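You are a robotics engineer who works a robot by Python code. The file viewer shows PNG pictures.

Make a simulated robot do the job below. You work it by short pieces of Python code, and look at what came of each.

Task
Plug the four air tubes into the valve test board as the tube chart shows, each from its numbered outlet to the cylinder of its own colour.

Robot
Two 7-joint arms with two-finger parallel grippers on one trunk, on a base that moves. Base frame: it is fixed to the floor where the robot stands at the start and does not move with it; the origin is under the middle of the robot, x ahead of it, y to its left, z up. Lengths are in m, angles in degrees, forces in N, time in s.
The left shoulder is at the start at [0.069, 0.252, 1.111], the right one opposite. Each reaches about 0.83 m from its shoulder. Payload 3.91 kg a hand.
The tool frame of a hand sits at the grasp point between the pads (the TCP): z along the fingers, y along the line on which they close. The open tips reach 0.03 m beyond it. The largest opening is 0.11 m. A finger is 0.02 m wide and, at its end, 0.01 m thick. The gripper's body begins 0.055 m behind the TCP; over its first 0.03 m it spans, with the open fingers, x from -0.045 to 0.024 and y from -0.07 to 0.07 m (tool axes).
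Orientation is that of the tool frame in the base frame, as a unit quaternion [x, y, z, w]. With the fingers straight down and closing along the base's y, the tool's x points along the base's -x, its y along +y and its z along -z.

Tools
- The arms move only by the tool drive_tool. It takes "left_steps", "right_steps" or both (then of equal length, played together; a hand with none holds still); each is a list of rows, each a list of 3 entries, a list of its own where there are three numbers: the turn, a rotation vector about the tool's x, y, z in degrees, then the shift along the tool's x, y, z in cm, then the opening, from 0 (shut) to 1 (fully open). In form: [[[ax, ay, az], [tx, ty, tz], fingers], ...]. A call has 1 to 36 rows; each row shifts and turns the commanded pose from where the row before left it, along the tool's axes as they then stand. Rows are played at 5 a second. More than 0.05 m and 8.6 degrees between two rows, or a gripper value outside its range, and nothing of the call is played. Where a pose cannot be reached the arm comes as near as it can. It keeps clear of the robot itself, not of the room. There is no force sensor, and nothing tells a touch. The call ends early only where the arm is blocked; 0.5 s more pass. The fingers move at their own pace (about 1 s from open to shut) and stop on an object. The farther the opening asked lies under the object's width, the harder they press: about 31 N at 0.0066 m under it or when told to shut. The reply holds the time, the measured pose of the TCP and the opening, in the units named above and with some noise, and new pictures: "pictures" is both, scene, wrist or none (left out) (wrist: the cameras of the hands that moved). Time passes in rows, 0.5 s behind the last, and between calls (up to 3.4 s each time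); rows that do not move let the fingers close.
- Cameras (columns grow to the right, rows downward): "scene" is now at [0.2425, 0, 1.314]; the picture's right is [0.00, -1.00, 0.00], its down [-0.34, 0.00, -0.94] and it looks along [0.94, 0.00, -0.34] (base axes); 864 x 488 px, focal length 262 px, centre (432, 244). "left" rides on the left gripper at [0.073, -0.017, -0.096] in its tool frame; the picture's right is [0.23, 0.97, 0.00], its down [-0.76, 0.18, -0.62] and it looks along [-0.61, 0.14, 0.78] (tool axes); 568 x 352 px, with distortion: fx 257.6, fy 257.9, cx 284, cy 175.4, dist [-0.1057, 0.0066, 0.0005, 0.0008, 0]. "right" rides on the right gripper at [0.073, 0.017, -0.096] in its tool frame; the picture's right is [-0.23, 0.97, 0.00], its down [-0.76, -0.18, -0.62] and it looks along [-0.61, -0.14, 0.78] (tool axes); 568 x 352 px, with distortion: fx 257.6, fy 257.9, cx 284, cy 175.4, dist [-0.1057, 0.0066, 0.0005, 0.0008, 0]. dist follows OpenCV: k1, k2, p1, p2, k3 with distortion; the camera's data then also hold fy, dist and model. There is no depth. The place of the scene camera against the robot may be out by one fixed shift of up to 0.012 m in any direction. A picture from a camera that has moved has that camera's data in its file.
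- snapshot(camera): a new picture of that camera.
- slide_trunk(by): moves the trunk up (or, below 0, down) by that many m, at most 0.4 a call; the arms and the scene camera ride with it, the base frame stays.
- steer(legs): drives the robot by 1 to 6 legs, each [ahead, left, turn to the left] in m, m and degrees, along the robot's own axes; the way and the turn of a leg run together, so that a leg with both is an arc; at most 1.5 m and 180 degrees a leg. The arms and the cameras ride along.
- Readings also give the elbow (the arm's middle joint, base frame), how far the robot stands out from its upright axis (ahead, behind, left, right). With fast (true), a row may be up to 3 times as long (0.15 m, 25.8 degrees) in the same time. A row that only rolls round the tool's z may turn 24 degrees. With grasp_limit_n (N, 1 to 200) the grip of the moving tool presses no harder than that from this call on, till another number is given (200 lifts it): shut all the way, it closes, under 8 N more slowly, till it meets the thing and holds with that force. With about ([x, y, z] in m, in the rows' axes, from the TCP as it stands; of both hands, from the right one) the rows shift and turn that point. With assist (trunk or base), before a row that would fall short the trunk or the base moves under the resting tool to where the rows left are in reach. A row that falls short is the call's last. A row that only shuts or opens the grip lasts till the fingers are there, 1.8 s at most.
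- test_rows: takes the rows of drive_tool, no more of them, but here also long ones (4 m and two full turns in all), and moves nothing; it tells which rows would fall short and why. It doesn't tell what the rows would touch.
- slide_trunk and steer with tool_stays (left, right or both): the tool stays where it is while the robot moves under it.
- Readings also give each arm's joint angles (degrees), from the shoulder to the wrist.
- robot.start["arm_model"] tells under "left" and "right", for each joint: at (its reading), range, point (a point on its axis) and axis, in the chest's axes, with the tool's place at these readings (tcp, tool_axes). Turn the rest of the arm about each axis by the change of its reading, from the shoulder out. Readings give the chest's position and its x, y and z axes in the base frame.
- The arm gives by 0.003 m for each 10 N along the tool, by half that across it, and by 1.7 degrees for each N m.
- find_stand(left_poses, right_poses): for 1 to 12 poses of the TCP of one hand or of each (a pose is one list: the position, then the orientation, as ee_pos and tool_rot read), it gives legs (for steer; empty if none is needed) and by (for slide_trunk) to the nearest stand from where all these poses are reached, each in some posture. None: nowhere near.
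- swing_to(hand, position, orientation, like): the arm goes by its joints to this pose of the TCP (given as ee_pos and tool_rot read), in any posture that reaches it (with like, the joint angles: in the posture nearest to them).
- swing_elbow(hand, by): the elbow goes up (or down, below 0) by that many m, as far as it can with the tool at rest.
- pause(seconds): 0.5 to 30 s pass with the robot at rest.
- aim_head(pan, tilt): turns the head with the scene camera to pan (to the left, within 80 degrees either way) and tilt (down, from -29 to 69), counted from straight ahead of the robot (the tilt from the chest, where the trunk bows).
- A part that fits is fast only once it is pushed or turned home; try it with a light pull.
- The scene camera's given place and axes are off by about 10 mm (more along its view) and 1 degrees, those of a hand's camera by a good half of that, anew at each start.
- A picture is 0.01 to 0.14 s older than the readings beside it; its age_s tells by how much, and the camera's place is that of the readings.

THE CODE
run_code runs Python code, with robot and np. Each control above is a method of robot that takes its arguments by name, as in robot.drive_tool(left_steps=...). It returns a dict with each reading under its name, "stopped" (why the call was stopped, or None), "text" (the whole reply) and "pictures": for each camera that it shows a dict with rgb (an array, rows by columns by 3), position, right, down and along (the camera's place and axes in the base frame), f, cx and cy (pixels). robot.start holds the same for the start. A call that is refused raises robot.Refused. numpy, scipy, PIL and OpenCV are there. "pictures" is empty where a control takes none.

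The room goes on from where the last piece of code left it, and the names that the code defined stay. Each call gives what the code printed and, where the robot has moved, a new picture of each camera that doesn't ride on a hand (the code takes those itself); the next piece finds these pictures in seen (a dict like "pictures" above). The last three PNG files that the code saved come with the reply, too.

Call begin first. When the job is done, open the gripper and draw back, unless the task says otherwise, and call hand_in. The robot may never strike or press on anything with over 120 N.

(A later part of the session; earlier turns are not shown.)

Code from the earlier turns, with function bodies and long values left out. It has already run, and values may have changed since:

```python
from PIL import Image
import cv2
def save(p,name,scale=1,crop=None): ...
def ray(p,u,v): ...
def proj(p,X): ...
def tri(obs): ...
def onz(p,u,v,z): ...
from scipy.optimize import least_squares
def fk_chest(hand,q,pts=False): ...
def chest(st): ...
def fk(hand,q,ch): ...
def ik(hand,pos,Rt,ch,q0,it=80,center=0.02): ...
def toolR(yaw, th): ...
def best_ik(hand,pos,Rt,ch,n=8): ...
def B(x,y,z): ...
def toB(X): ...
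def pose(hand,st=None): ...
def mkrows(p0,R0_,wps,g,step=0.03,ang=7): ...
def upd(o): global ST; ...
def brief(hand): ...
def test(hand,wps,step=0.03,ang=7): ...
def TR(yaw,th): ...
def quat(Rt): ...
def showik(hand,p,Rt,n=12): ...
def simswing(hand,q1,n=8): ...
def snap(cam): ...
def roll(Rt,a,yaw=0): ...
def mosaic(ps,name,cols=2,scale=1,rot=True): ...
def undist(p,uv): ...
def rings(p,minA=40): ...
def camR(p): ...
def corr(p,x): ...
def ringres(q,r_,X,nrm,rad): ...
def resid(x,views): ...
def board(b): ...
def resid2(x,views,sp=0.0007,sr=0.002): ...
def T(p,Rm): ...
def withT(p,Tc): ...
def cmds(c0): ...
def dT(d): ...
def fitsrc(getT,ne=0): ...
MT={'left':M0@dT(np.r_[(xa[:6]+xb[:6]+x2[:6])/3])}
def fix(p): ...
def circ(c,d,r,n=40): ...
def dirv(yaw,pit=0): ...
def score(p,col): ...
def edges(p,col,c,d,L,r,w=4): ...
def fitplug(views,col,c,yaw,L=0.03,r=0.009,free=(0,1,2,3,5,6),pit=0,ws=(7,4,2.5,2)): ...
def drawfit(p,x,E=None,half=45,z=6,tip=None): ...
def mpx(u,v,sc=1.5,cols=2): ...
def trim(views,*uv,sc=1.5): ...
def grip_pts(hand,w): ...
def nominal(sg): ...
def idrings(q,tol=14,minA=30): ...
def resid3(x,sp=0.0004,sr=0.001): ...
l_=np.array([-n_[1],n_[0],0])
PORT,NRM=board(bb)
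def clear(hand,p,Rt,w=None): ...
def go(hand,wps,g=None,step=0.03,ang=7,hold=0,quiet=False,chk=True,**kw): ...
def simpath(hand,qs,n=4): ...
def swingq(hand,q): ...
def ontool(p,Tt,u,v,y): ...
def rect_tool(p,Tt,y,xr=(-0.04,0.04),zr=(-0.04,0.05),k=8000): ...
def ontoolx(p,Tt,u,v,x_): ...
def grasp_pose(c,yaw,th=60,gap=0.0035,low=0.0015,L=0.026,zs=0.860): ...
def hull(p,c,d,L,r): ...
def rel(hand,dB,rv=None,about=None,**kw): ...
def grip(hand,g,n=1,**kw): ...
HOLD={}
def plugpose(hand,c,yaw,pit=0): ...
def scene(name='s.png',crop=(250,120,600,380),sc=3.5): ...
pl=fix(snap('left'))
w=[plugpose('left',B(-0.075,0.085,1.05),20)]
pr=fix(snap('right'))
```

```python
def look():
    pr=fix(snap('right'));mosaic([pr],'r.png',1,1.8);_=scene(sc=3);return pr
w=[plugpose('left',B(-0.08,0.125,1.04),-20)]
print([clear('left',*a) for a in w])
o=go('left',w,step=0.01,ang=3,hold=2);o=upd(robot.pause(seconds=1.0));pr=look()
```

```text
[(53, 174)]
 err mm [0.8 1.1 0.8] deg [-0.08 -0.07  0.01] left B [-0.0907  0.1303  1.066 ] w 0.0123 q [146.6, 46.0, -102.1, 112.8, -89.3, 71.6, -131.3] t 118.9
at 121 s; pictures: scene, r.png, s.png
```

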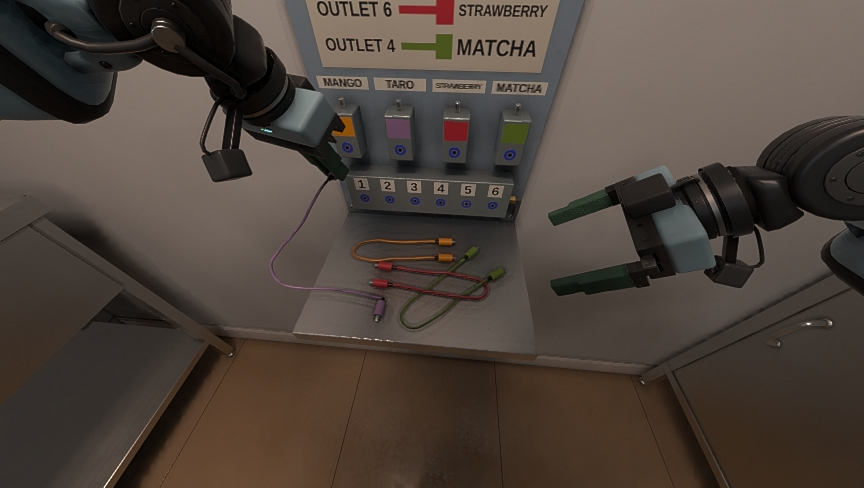

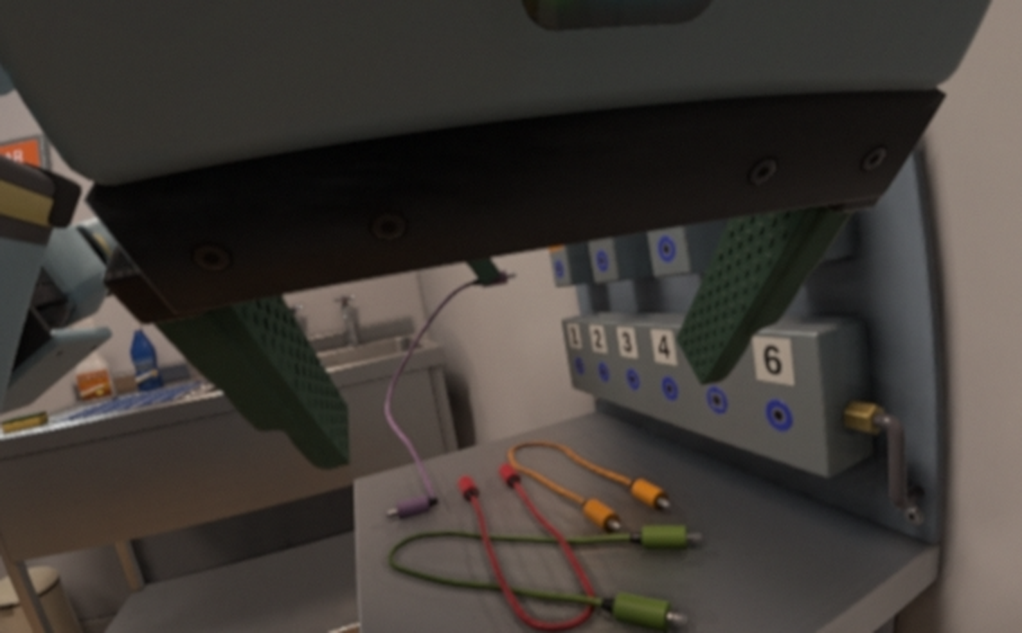

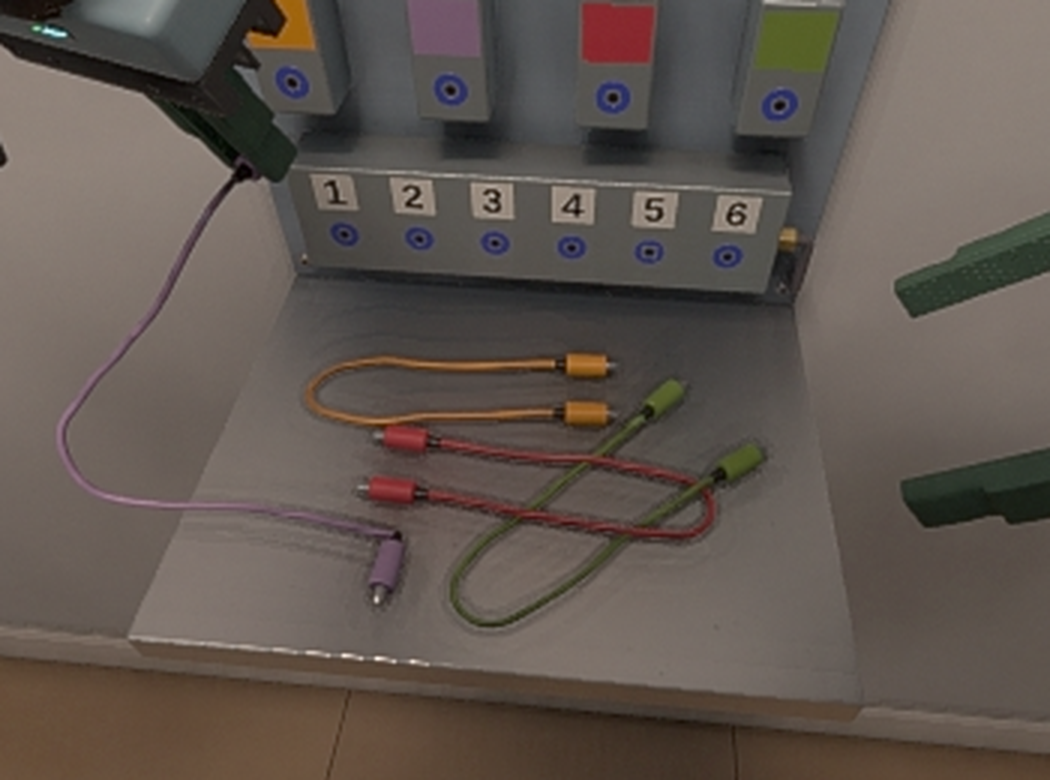

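```python
w=[plugpose('left',B(-0.06,0.14,0.97),-15),plugpose('left',B(-0.04,0.125,0.9356),0)]
print([clear('left',*a) for a in w])
o=go('left',w,step=0.008,ang=3,hold=2);o=upd(robot.pause(seconds=1.0));pr=look();pl=fix(snap('left'));mosaic([pl],'l.png',1,2)
```

```text
[(39, 104), (30, 70)]
 err mm [-0.6 -0.3  0.2] deg [-0.31  0.09 -0.39] left B [-0.0528  0.1247  0.961 ] w 0.0123 q [136.6, 38.1, -109.8, 108.0, -105.4, 68.4, -105.6] t 127.9
at 130 s; pictures: scene, r.png, s.png, l.png
```

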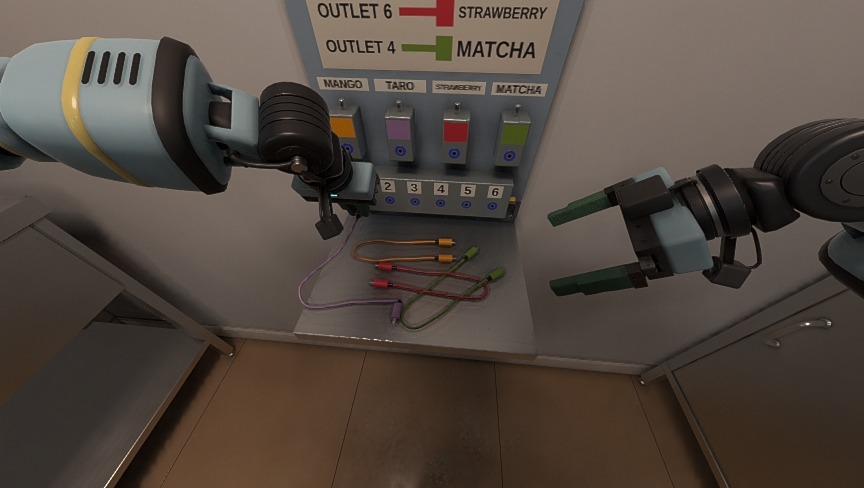

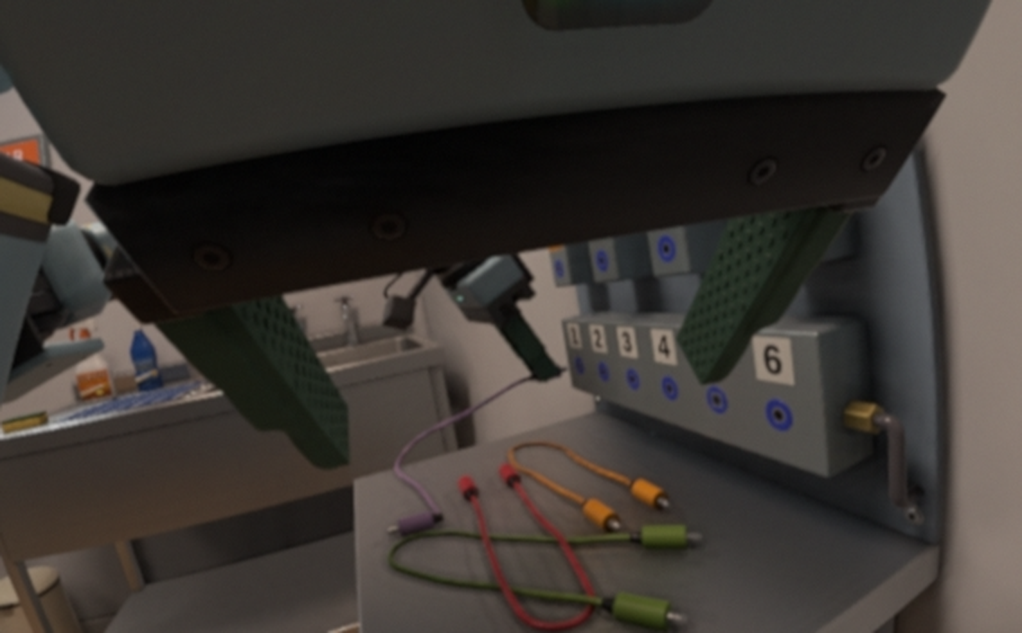

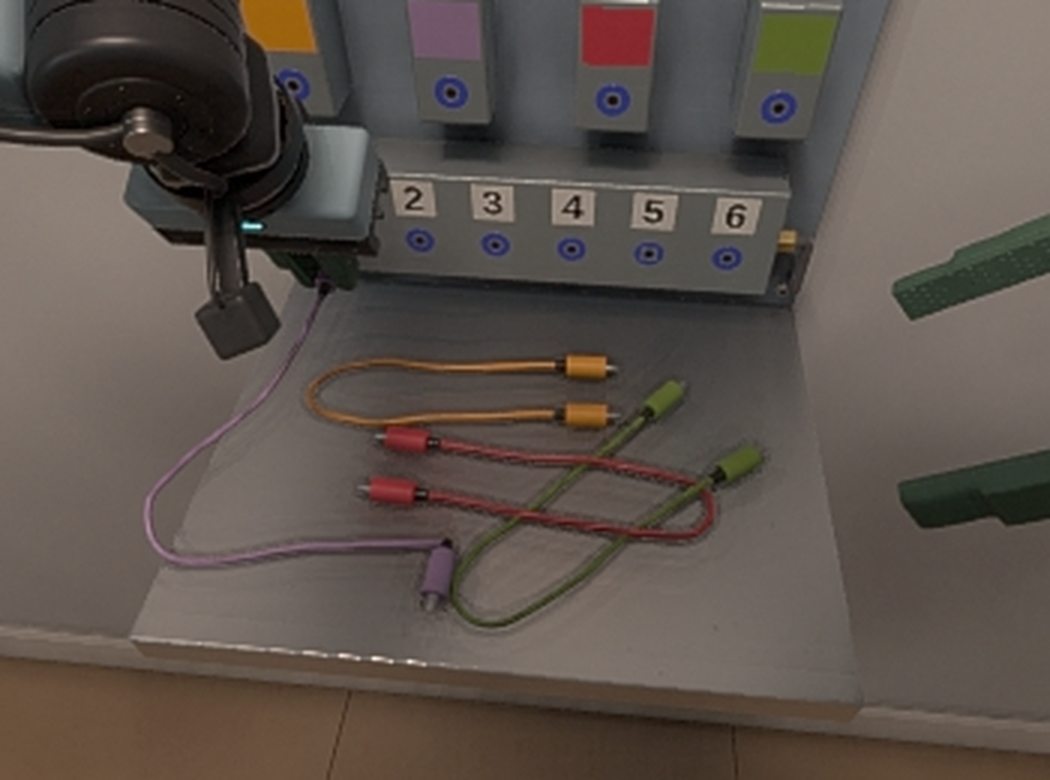

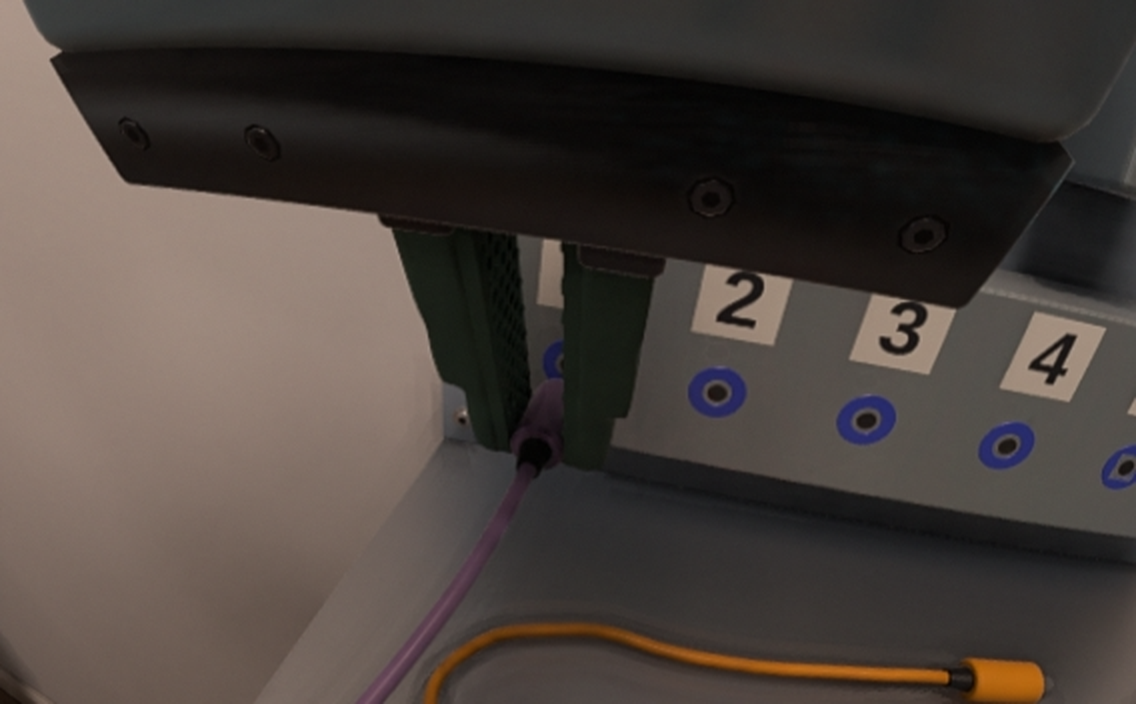

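```python
def locate(p,sp=0.001,sr=0.002,tol=8):
    # refine the hand pose against the rings of the board
    rs=idrings(p,tol);rad=0.0095 if p['cam']=='left' else 0.0096
    def f(d):
        q=withT(p,p['T']@dT(d)@MT[p['cam']])
        return np.concatenate([ringres(q,r_,PORT[r_['id']],NRM,rad)/4/0.12 for r_ in rs]+[d/np.r_[[sp]*3,[sr]*3]])
    so=least_squares(f,np.zeros(6),x_scale=0.001,loss='soft_l1');Tn=p['T']@dT(so.x);q=withT(p,Tn@MT[p['cam']]);q['T']=Tn
    print(p['cam'],'rings',[r_['id'] for r_ in rs],'shift mm',np.round(1000*(toB(Tn[:3,3])-toB(p['T'][:3,3])),1),'rot',np.round(np.degrees(so.x[3:]),2),'rms',round(0.48*np.sqrt(np.mean(so.fun**2)),2))
    return q
def held(hand,Tt):
    h=HOLD[hand];t=np.radians(h['th']);d=np.array([-np.sin(t),0,np.cos(t)]);return Tt[:3,:3]@h['c']+Tt[:3,3],Tt[:3,:3]@d
def overlay(p,c,d,port,half=36,z=10,L=0.0265,r=0.0068,draw=True,gam=0.6):
    cc=np.round(proj(p,c+d*0.012)[0]).astype(int)
    im=np.array(Image.fromarray(p['rgb']).crop((cc[0]-half,cc[1]-half,cc[0]+half,cc[1]+half)).resize((2*half*z,)*2,Image.BICUBIC)).astype(float)
    im=(255*np.clip(im/np.percentile(im,99.5),0,1)**gam).astype(np.uint8);tr=lambda P:((P-(cc-half)+0.5)*z).astype(np.int32)
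    if draw:
        cv2.polylines(im,[tr(hull(p,c,d,L,r)[0])],True,(0,255,255),1)
        cv2.polylines(im,[tr(hull(p,c+d*(L/2+0.0045),d,0.009,0.0028)[0])],True,(255,255,0),1)
        if port:
            for rr in (0.0095,0.003): cv2.polylines(im,[tr(proj(p,circ(PORT[port],NRM,rr)))],True,(255,255,255),1)
    return np.ascontiguousarray(im[::-1,::-1])
a=(B(-0.095,0.025,0.945),TR(68,48));print(clear('right',*a))
o=go('right',[(B(-0.11,-0.08,0.98),TR(70,46)),a],hold=3)
pr=locate(fix(snap('right')));pl=locate(fix(snap('left')))
c,d=held('left',pl['T']);print(toB(c),d@l_,d[2])
Image.fromarray(np.vstack([np.hstack([overlay(q,c,d,'o1',draw=dr) for q in (pl,pr)]) for dr in (1,0)])).save('z.png');mosaic([pr],'r.png',1,2)
```

```text
(24, 56)
 err mm [-1.9  0.8 -2.3] deg [ 0.25 -0.09  0.56] right B [-0.0969  0.0258  0.9427] w 0.1098 q [101.4, 18.8, -73.3, 98.9, 69.5, -61.0, 7.7] t 133.2
right rings ['o4', 'o2', 'o1'] shift mm [ 0.4 -0.4 -0.2] rot [0.18 0.22 0.1 ] rms 0.29
left rings ['o3', 'o2'] shift mm [ 0.3 -0.3  0. ] rot [ 0.01  0.02 -0.05] rms 0.16
[-0.0404  0.1236  0.9361] -0.008481441479959573 -0.0028663115951105605
at 133 s; pictures: scene, z.png, r.png
```

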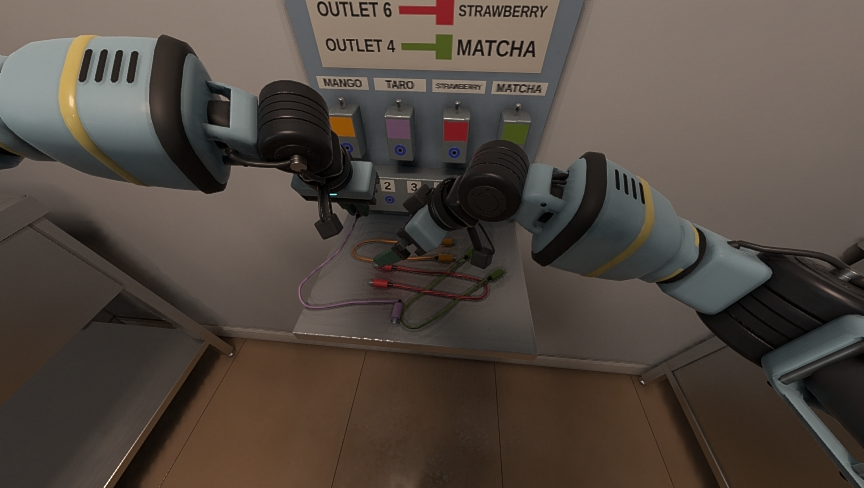

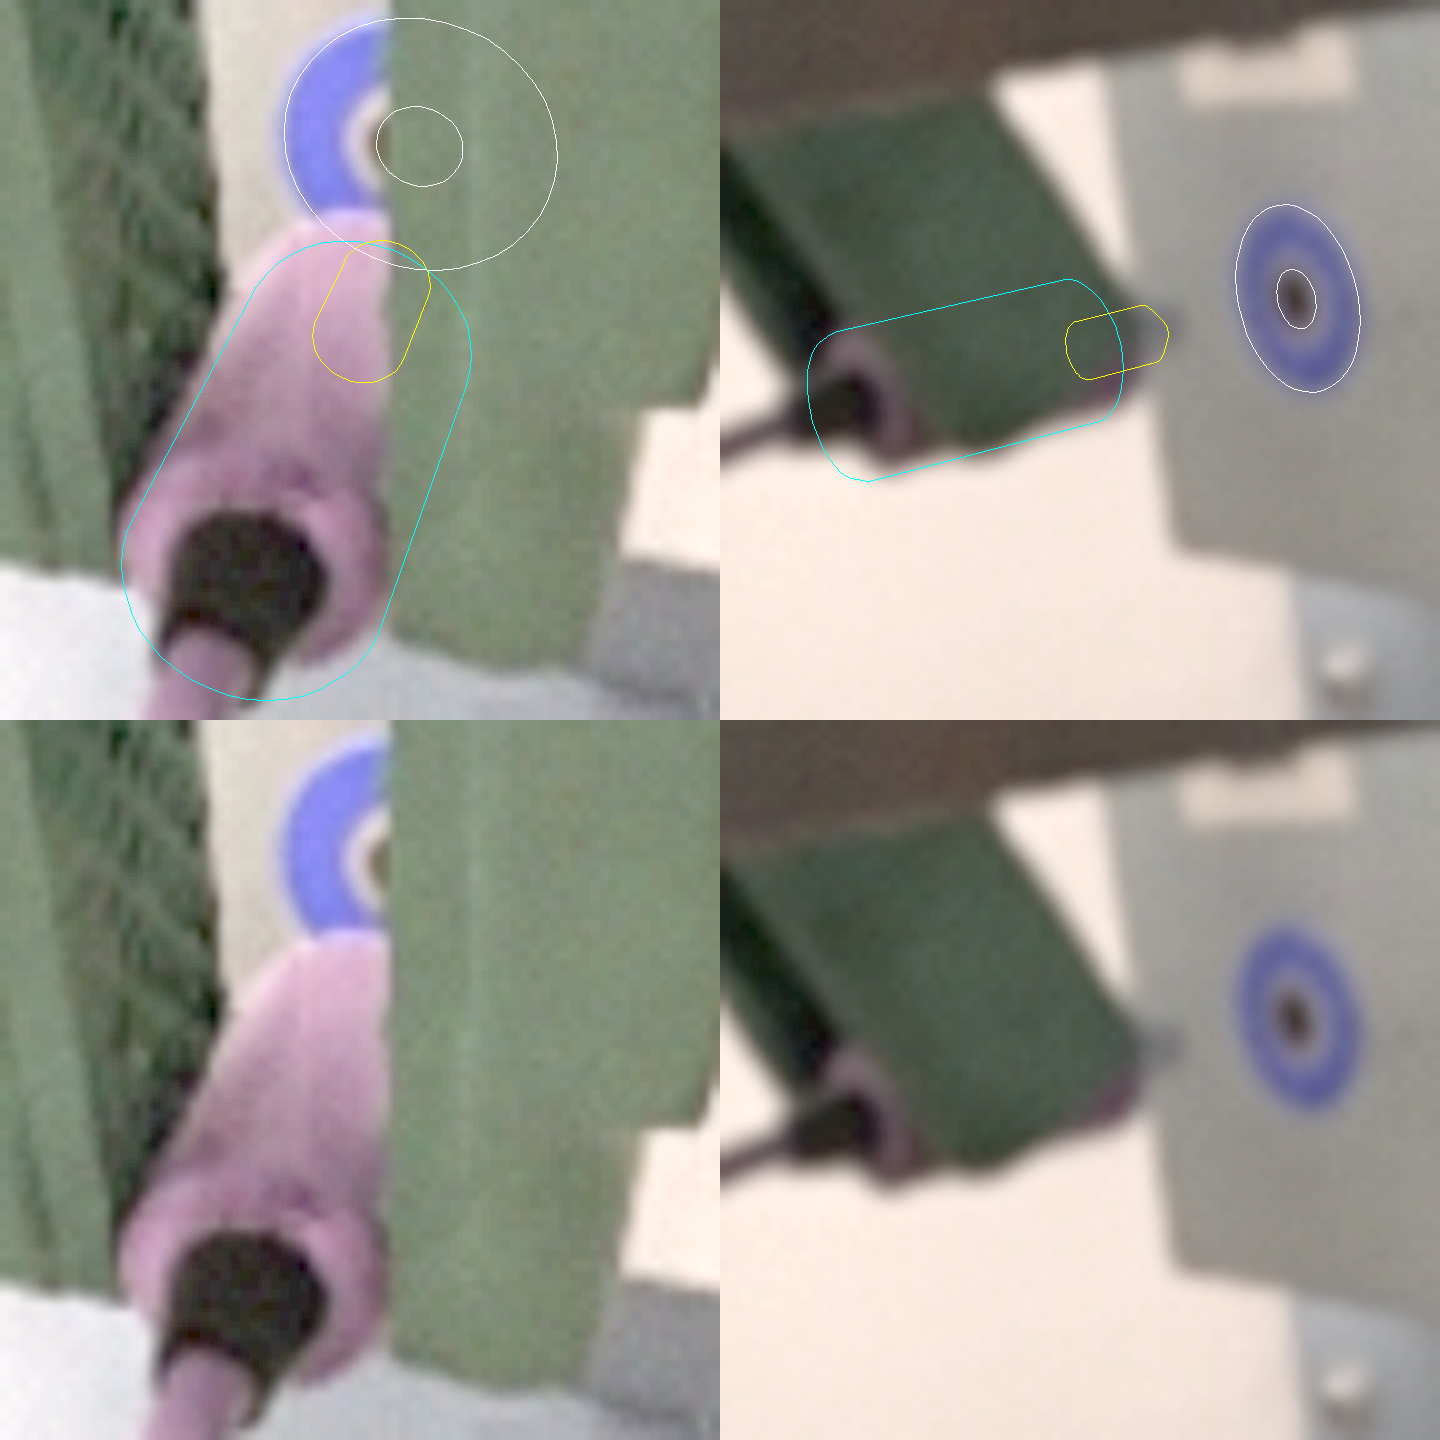

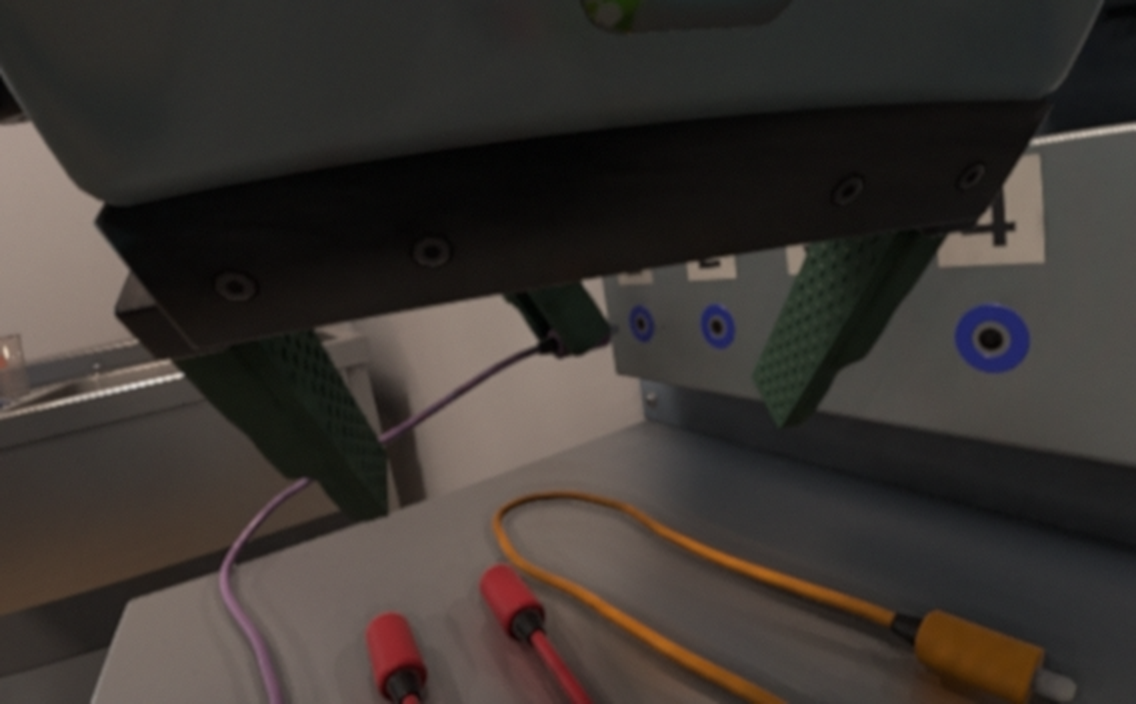

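```python
def adjhold(hand,f=0,l=0,u=0,th=0):
    h=HOLD[hand];t=np.radians(h['th']);h['c']=h['c']+np.array([-np.sin(t),0,np.cos(t)])*f+np.array([0,l,0])+np.array([-np.cos(t),0,-np.sin(t)])*u;h['th']+=th
def check(hand,port,other=True,draw=(1,0)):
    global pl,pr
    oh='right' if hand=='left' else 'left'
    a=locate(fix(snap(hand)));vs=[a]
    if other: vs.append(locate(fix(snap(oh))))
    c,d=held(hand,a['T']);tip=c+d*0.0222;e=toB(tip)-toB(PORT[port])
    print('tip-port mm',np.round(1000*e,2),'yaw',round(np.degrees(d@l_),2),'pitch',round(np.degrees(d[2]),2))
    Image.fromarray(np.vstack([np.hstack([overlay(q,c,d,port,draw=dr) for q in vs]) for dr in draw])).save('z.png')
    return e,vs
adjhold('left',f=0.0023,l=0.0003,u=0.0006)
e,vs=check('left','o1')
o=rel('left',[-e[0]-0.004,-e[1],-e[2]],rv=[0,0,0.4],about=HOLD['left']['c'],step=0.005,hold=3)
e,vs=check('left','o1')
```

```text
left rings ['o3', 'o2'] shift mm [ 0.3 -0.3 -0. ] rot [ 0.    0.01 -0.05] rms 0.16
right rings ['o4', 'o2', 'o1'] shift mm [ 0.5 -0.5 -0.1] rot [0.14 0.21 0.11] rms 0.28
tip-port mm [-15.86  -1.31   1.03] yaw -0.49 pitch -0.16
 err mm [ 0.7 -0.2 -1.3] deg [ 0.09 -0.01  0.22] left B [-0.0403  0.1256  0.959 ] w 0.0123 q [136.2, 37.4, -109.5, 105.5, -105.0, 68.1, -107.1] t 134.5
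left rings ['o3', 'o2'] shift mm [-0.4  0.3 -0.1] rot [-0.03  0.03  0.02] rms 0.16
right rings ['o4', 'o2'] shift mm [ 0.5 -0.4 -0.1] rot [0.16 0.21 0.1 ] rms 0.32
tip-port mm [-4.68  0.96 -0.69] yaw 0.09 pitch -0.12
at 135 s; pictures: scene, z.png
```

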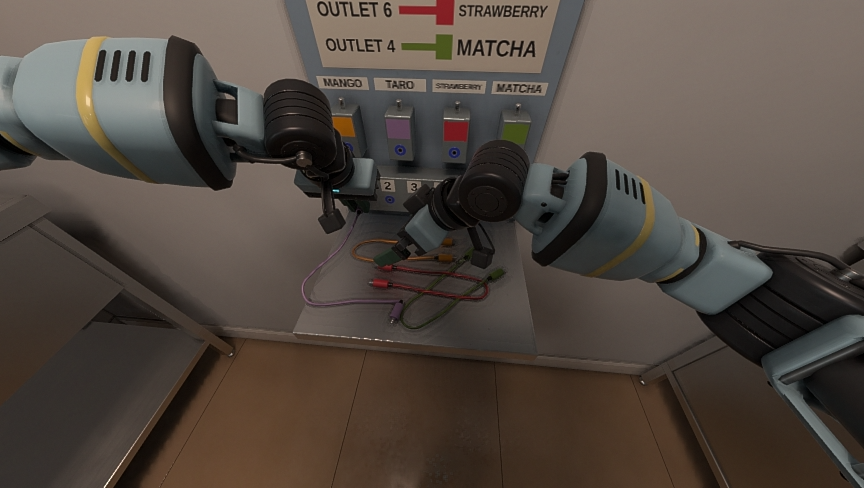

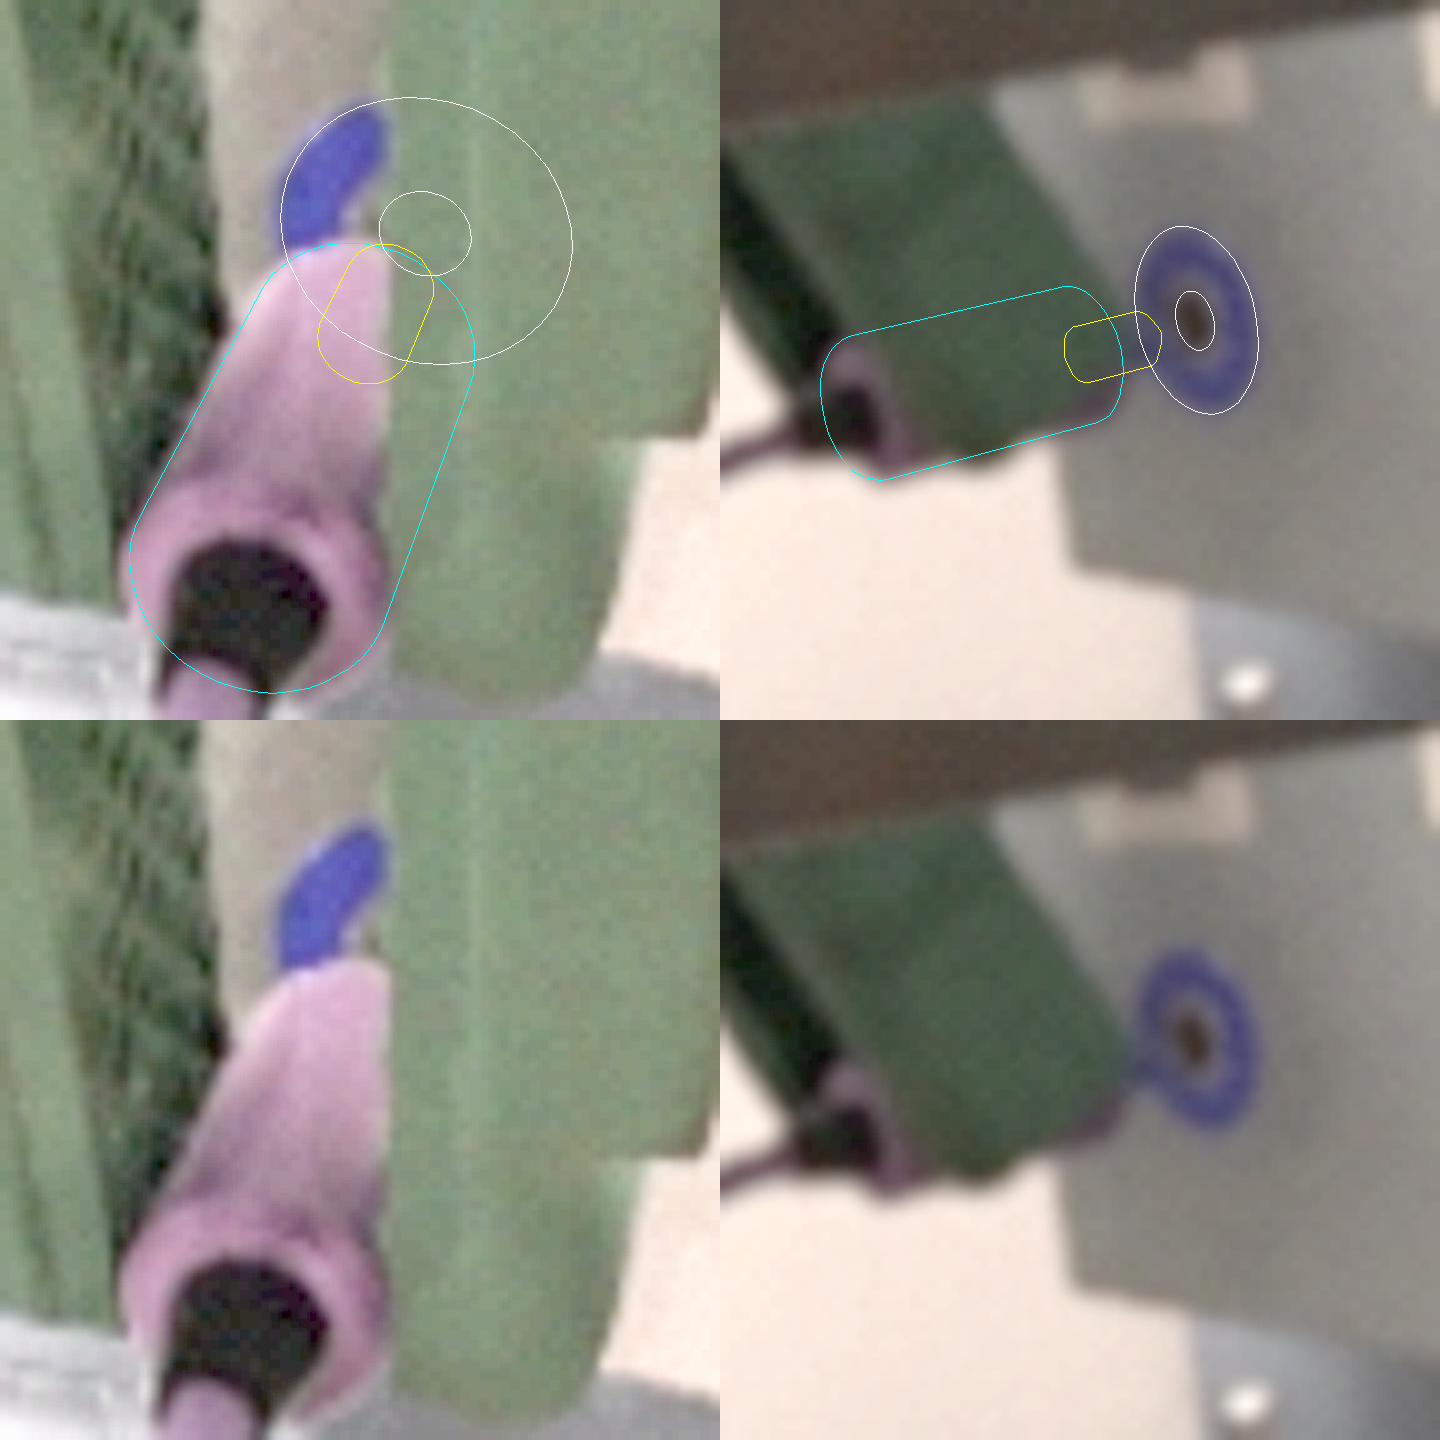

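```python
adjhold('left',l=0.0002)
o=rel('left',[0.003,-0.0011,0.0007],step=0.005,hold=3)
e,vs=check('left','o1',draw=(1,))
```

```text
err mm [-1.8  0.1  0. ] deg [0. 0. 0.] left B [-0.039   0.1246  0.9597] w 0.0123 q [136.1, 37.1, -109.4, 104.7, -104.7, 68.1, -107.5] t 135.4
left rings ['o3', 'o2'] shift mm [0.2 0.7 0.4] rot [ 0.02  0.02 -0.05] rms 0.17
right rings ['o4', 'o2'] shift mm [ 0.5 -0.4 -0.1] rot [0.16 0.18 0.11] rms 0.32
tip-port mm [-1.43  0.26  0.21] yaw 0.09 pitch -0.12
at 135 s; pictures: scene, z.png
```

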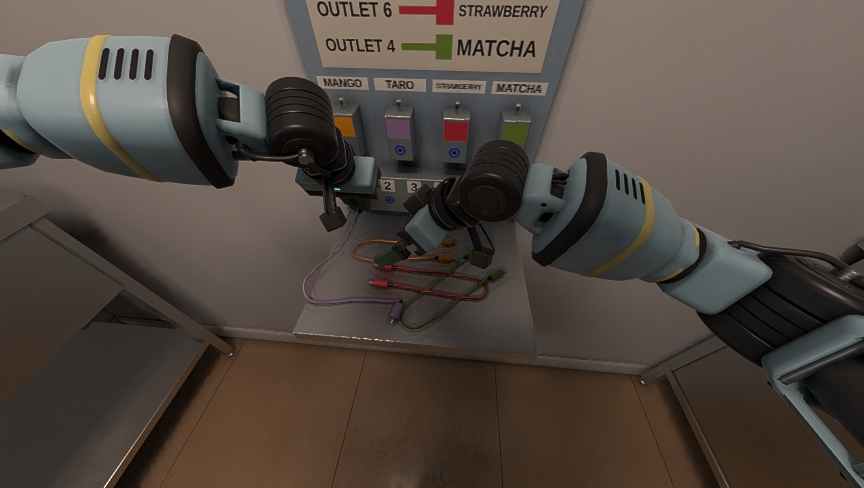

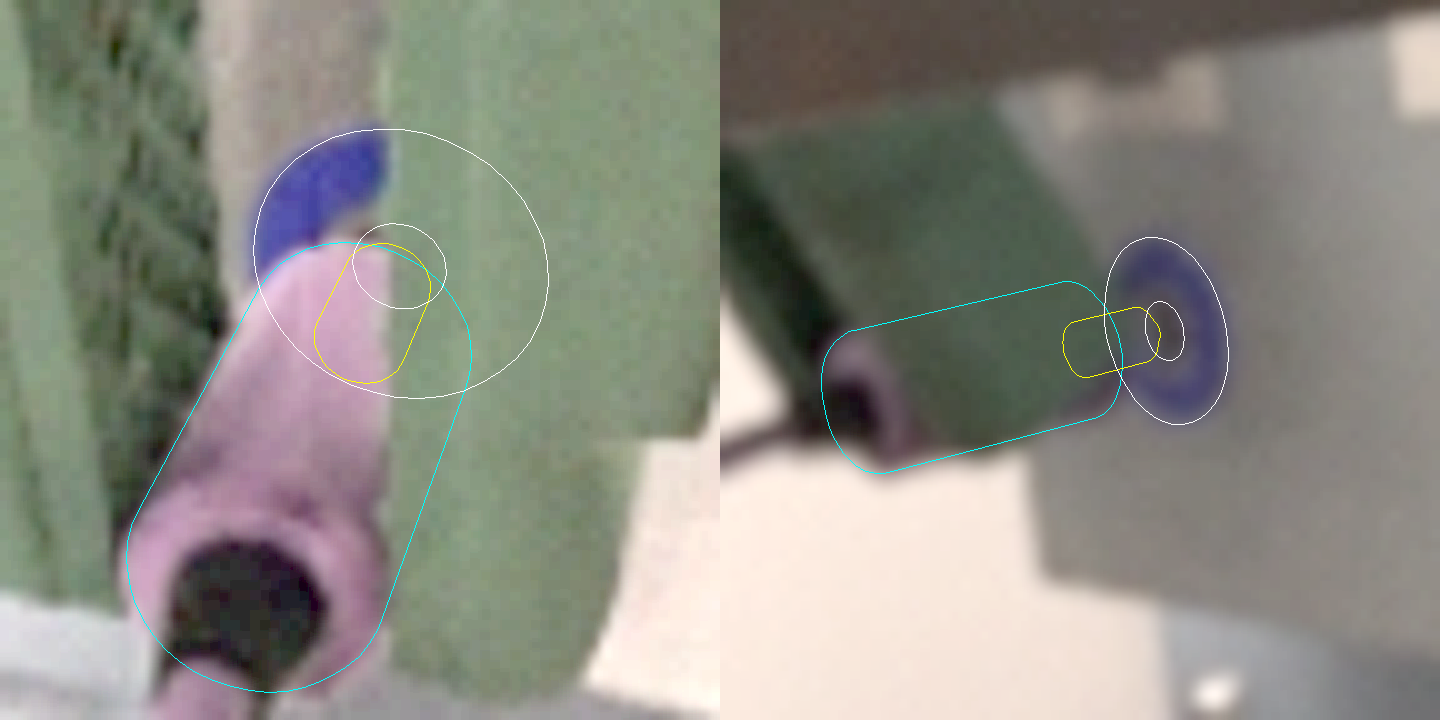

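```python
for st_ in (0.004,0.003,0.003):
    o=rel('left',[st_,0,0],step=0.002,hold=2)
    e,vs=check('left','o1',draw=(1,0))
```

```text
err mm [-0.6  0.4  1.5] deg [-0.04  0.22  0.01] left B [-0.0356  0.125   0.9612] w 0.0123 q [136.0, 36.7, -109.3, 103.9, -104.2, 68.2, -108.1] t 136.3
left rings ['o3', 'o2'] shift mm [-0.1  0.7 -0.2] rot [-0.02  0.03 -0.02] rms 0.17
right rings ['o4', 'o2'] shift mm [ 0.5 -0.4 -0.1] rot [0.15 0.21 0.11] rms 0.34
tip-port mm [0.93 0.32 0.34] yaw 0.16 pitch -0.34
 err mm [-1.   0.2 -0.8] deg [-0.06  0.36 -0.01] left B [-0.0336  0.1252  0.9604] w 0.0123 q [135.9, 36.5, -109.2, 103.1, -103.8, 68.2, -108.7] t 137.2
left rings ['o3', 'o2'] shift mm [ 0.1 -0.1 -0.2] rot [-0.01  0.02 -0.03] rms 0.14
right rings ['o4', 'o2'] shift mm [ 0.4 -0.4  0.2] rot [0.13 0.17 0.09] rms 0.31
tip-port mm [2.98 0.33 0.37] yaw 0.17 pitch -0.67
 err mm [-1.  -0.2 -0.2] deg [-0.15  0.2  -0.02] left B [-0.0317  0.125   0.9602] w 0.0123 q [135.8, 36.2, -109.1, 102.4, -103.4, 68.2, -109.3] t 138.1
left rings ['o3', 'o2'] shift mm [-0.4 -0.5  0.9] rot [-0.    0.01  0.  ] rms 0.16
right rings ['o4', 'o2'] shift mm [-0.   0.4  0.7] rot [0.12 0.13 0.06] rms 0.3
tip-port mm [4.28 0.33 0.31] yaw 0.17 pitch -0.99
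at 138 s; pictures: scene, z.png
```

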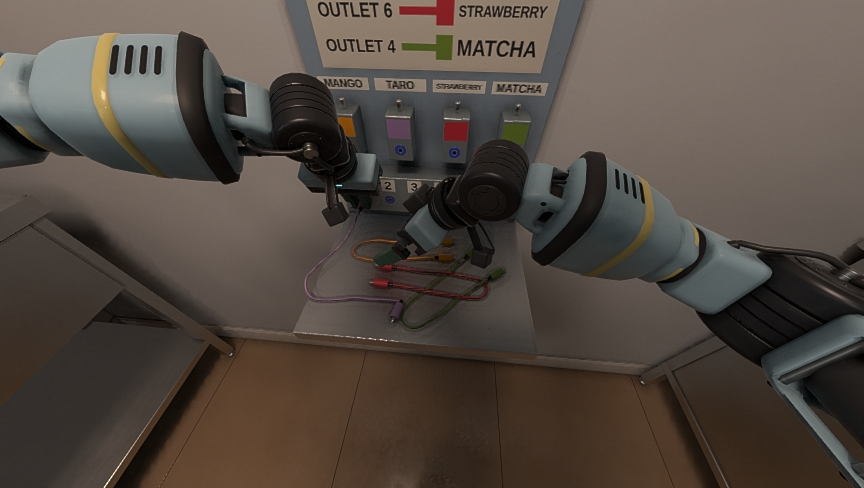

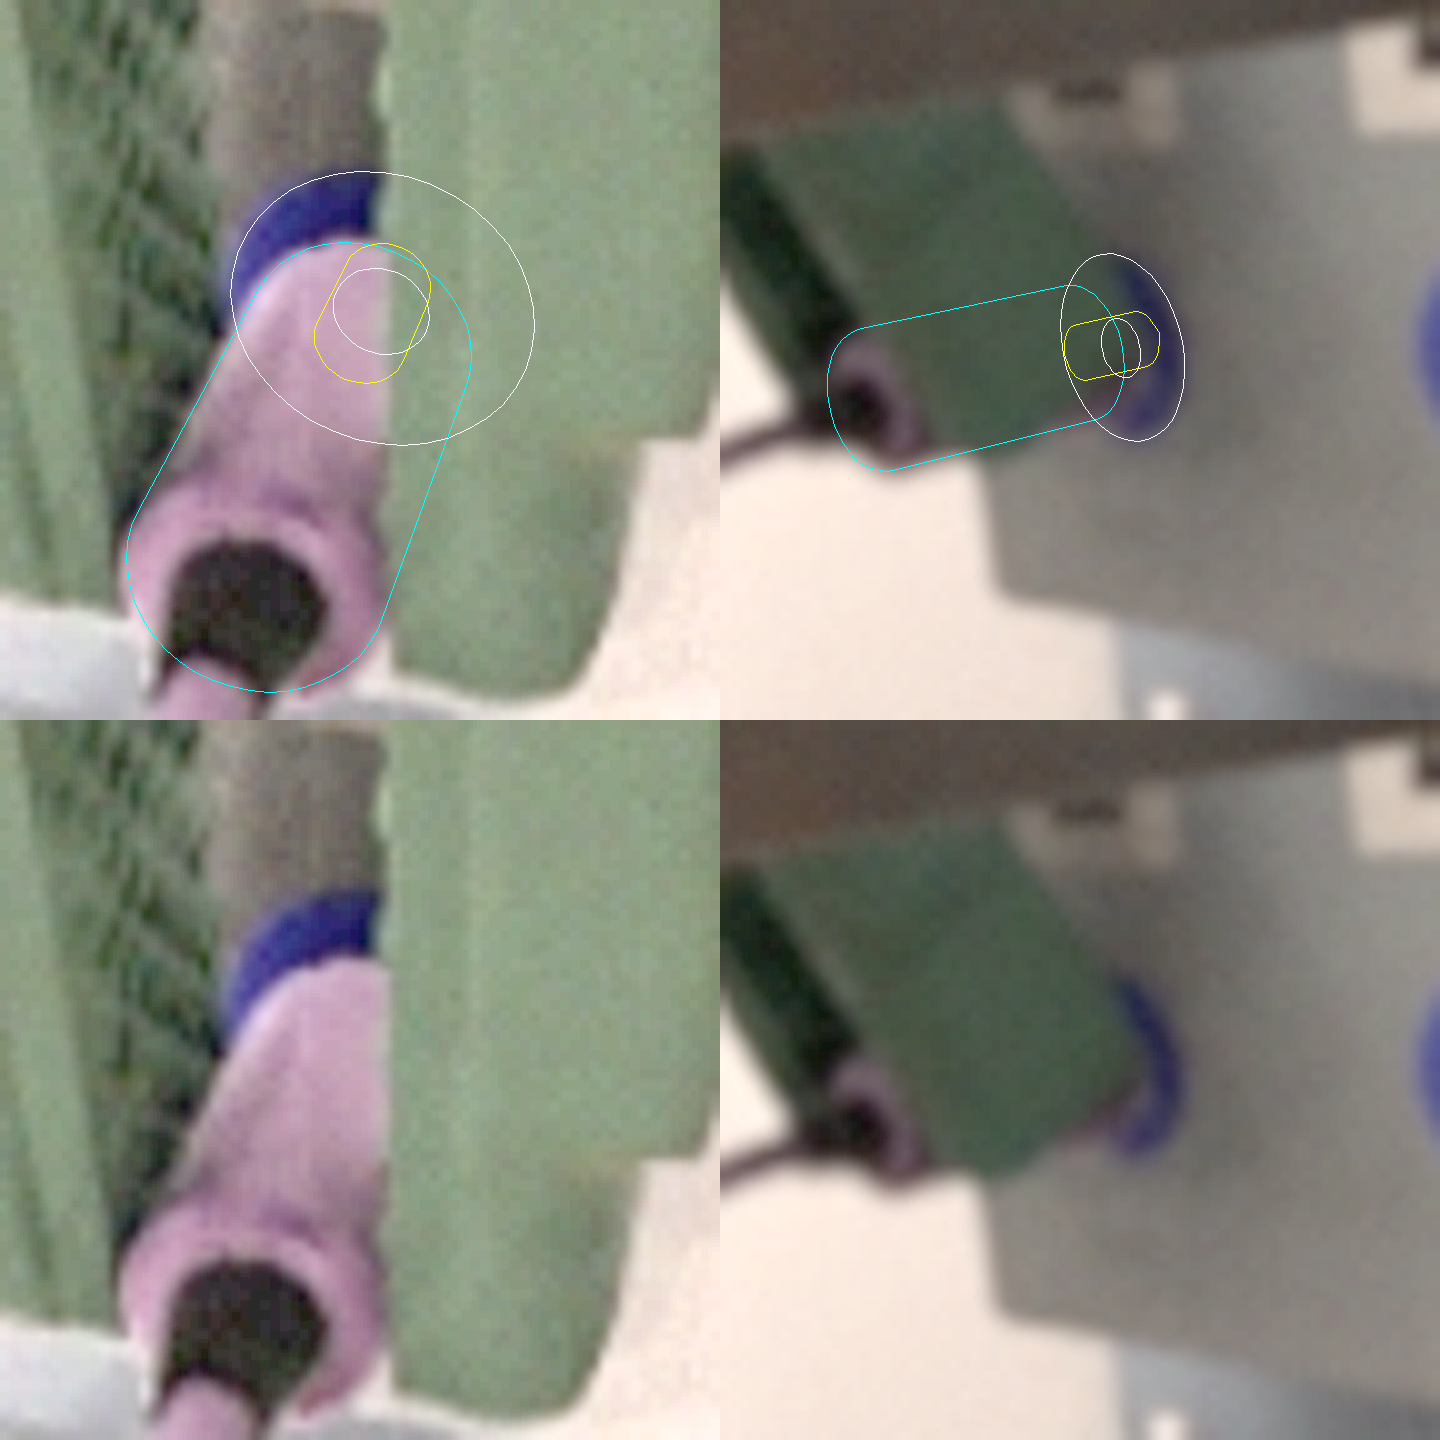

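```python
def tipvec(hand):
    h=HOLD[hand];t=np.radians(h['th']);return h['c']+0.0132*np.array([-np.sin(t),0,np.cos(t)])
for st_ in (0.003,0.003):
    o=rel('left',[st_,0,0],rv=[0,-0.5,0],about=tipvec('left'),step=0.002,hold=2)
    e,vs=check('left','o1',draw=(1,0))
```

```text
err mm [ 0.6 -0.6  0.1] deg [-0.12 -0.11  0.22] left B [-0.0283  0.1245  0.9601] w 0.0123 q [135.6, 36.1, -109.1, 101.9, -103.9, 67.9, -109.2] t 139.0
left rings ['o3', 'o2'] shift mm [ 0.4 -0.   0.1] rot [-0.04  0.02  0.01] rms 0.18
right rings ['o4', 'o2'] shift mm [0.  0.4 0.7] rot [0.11 0.09 0.07] rms 0.31
tip-port mm [8.24 0.42 0.4 ] yaw 0.34 pitch -0.4
 err mm [-2.3  0.8  0.3] deg [0.14 0.64 0.08] left B [-0.0278  0.1252  0.9602] w 0.0123 q [135.5, 35.8, -109.1, 101.6, -103.9, 68.0, -109.4] t 139.9
left rings ['o3', 'o2'] shift mm [ 0.4 -0.8  0.6] rot [ 0.    0.01 -0.03] rms 0.17
right rings ['o4', 'o2'] shift mm [ 0.1 -0.   0.6] rot [0.12 0.1  0.08] rms 0.33
tip-port mm [8.9  0.41 0.44] yaw 0.4 pitch -0.39
at 140 s; pictures: scene, z.png
```

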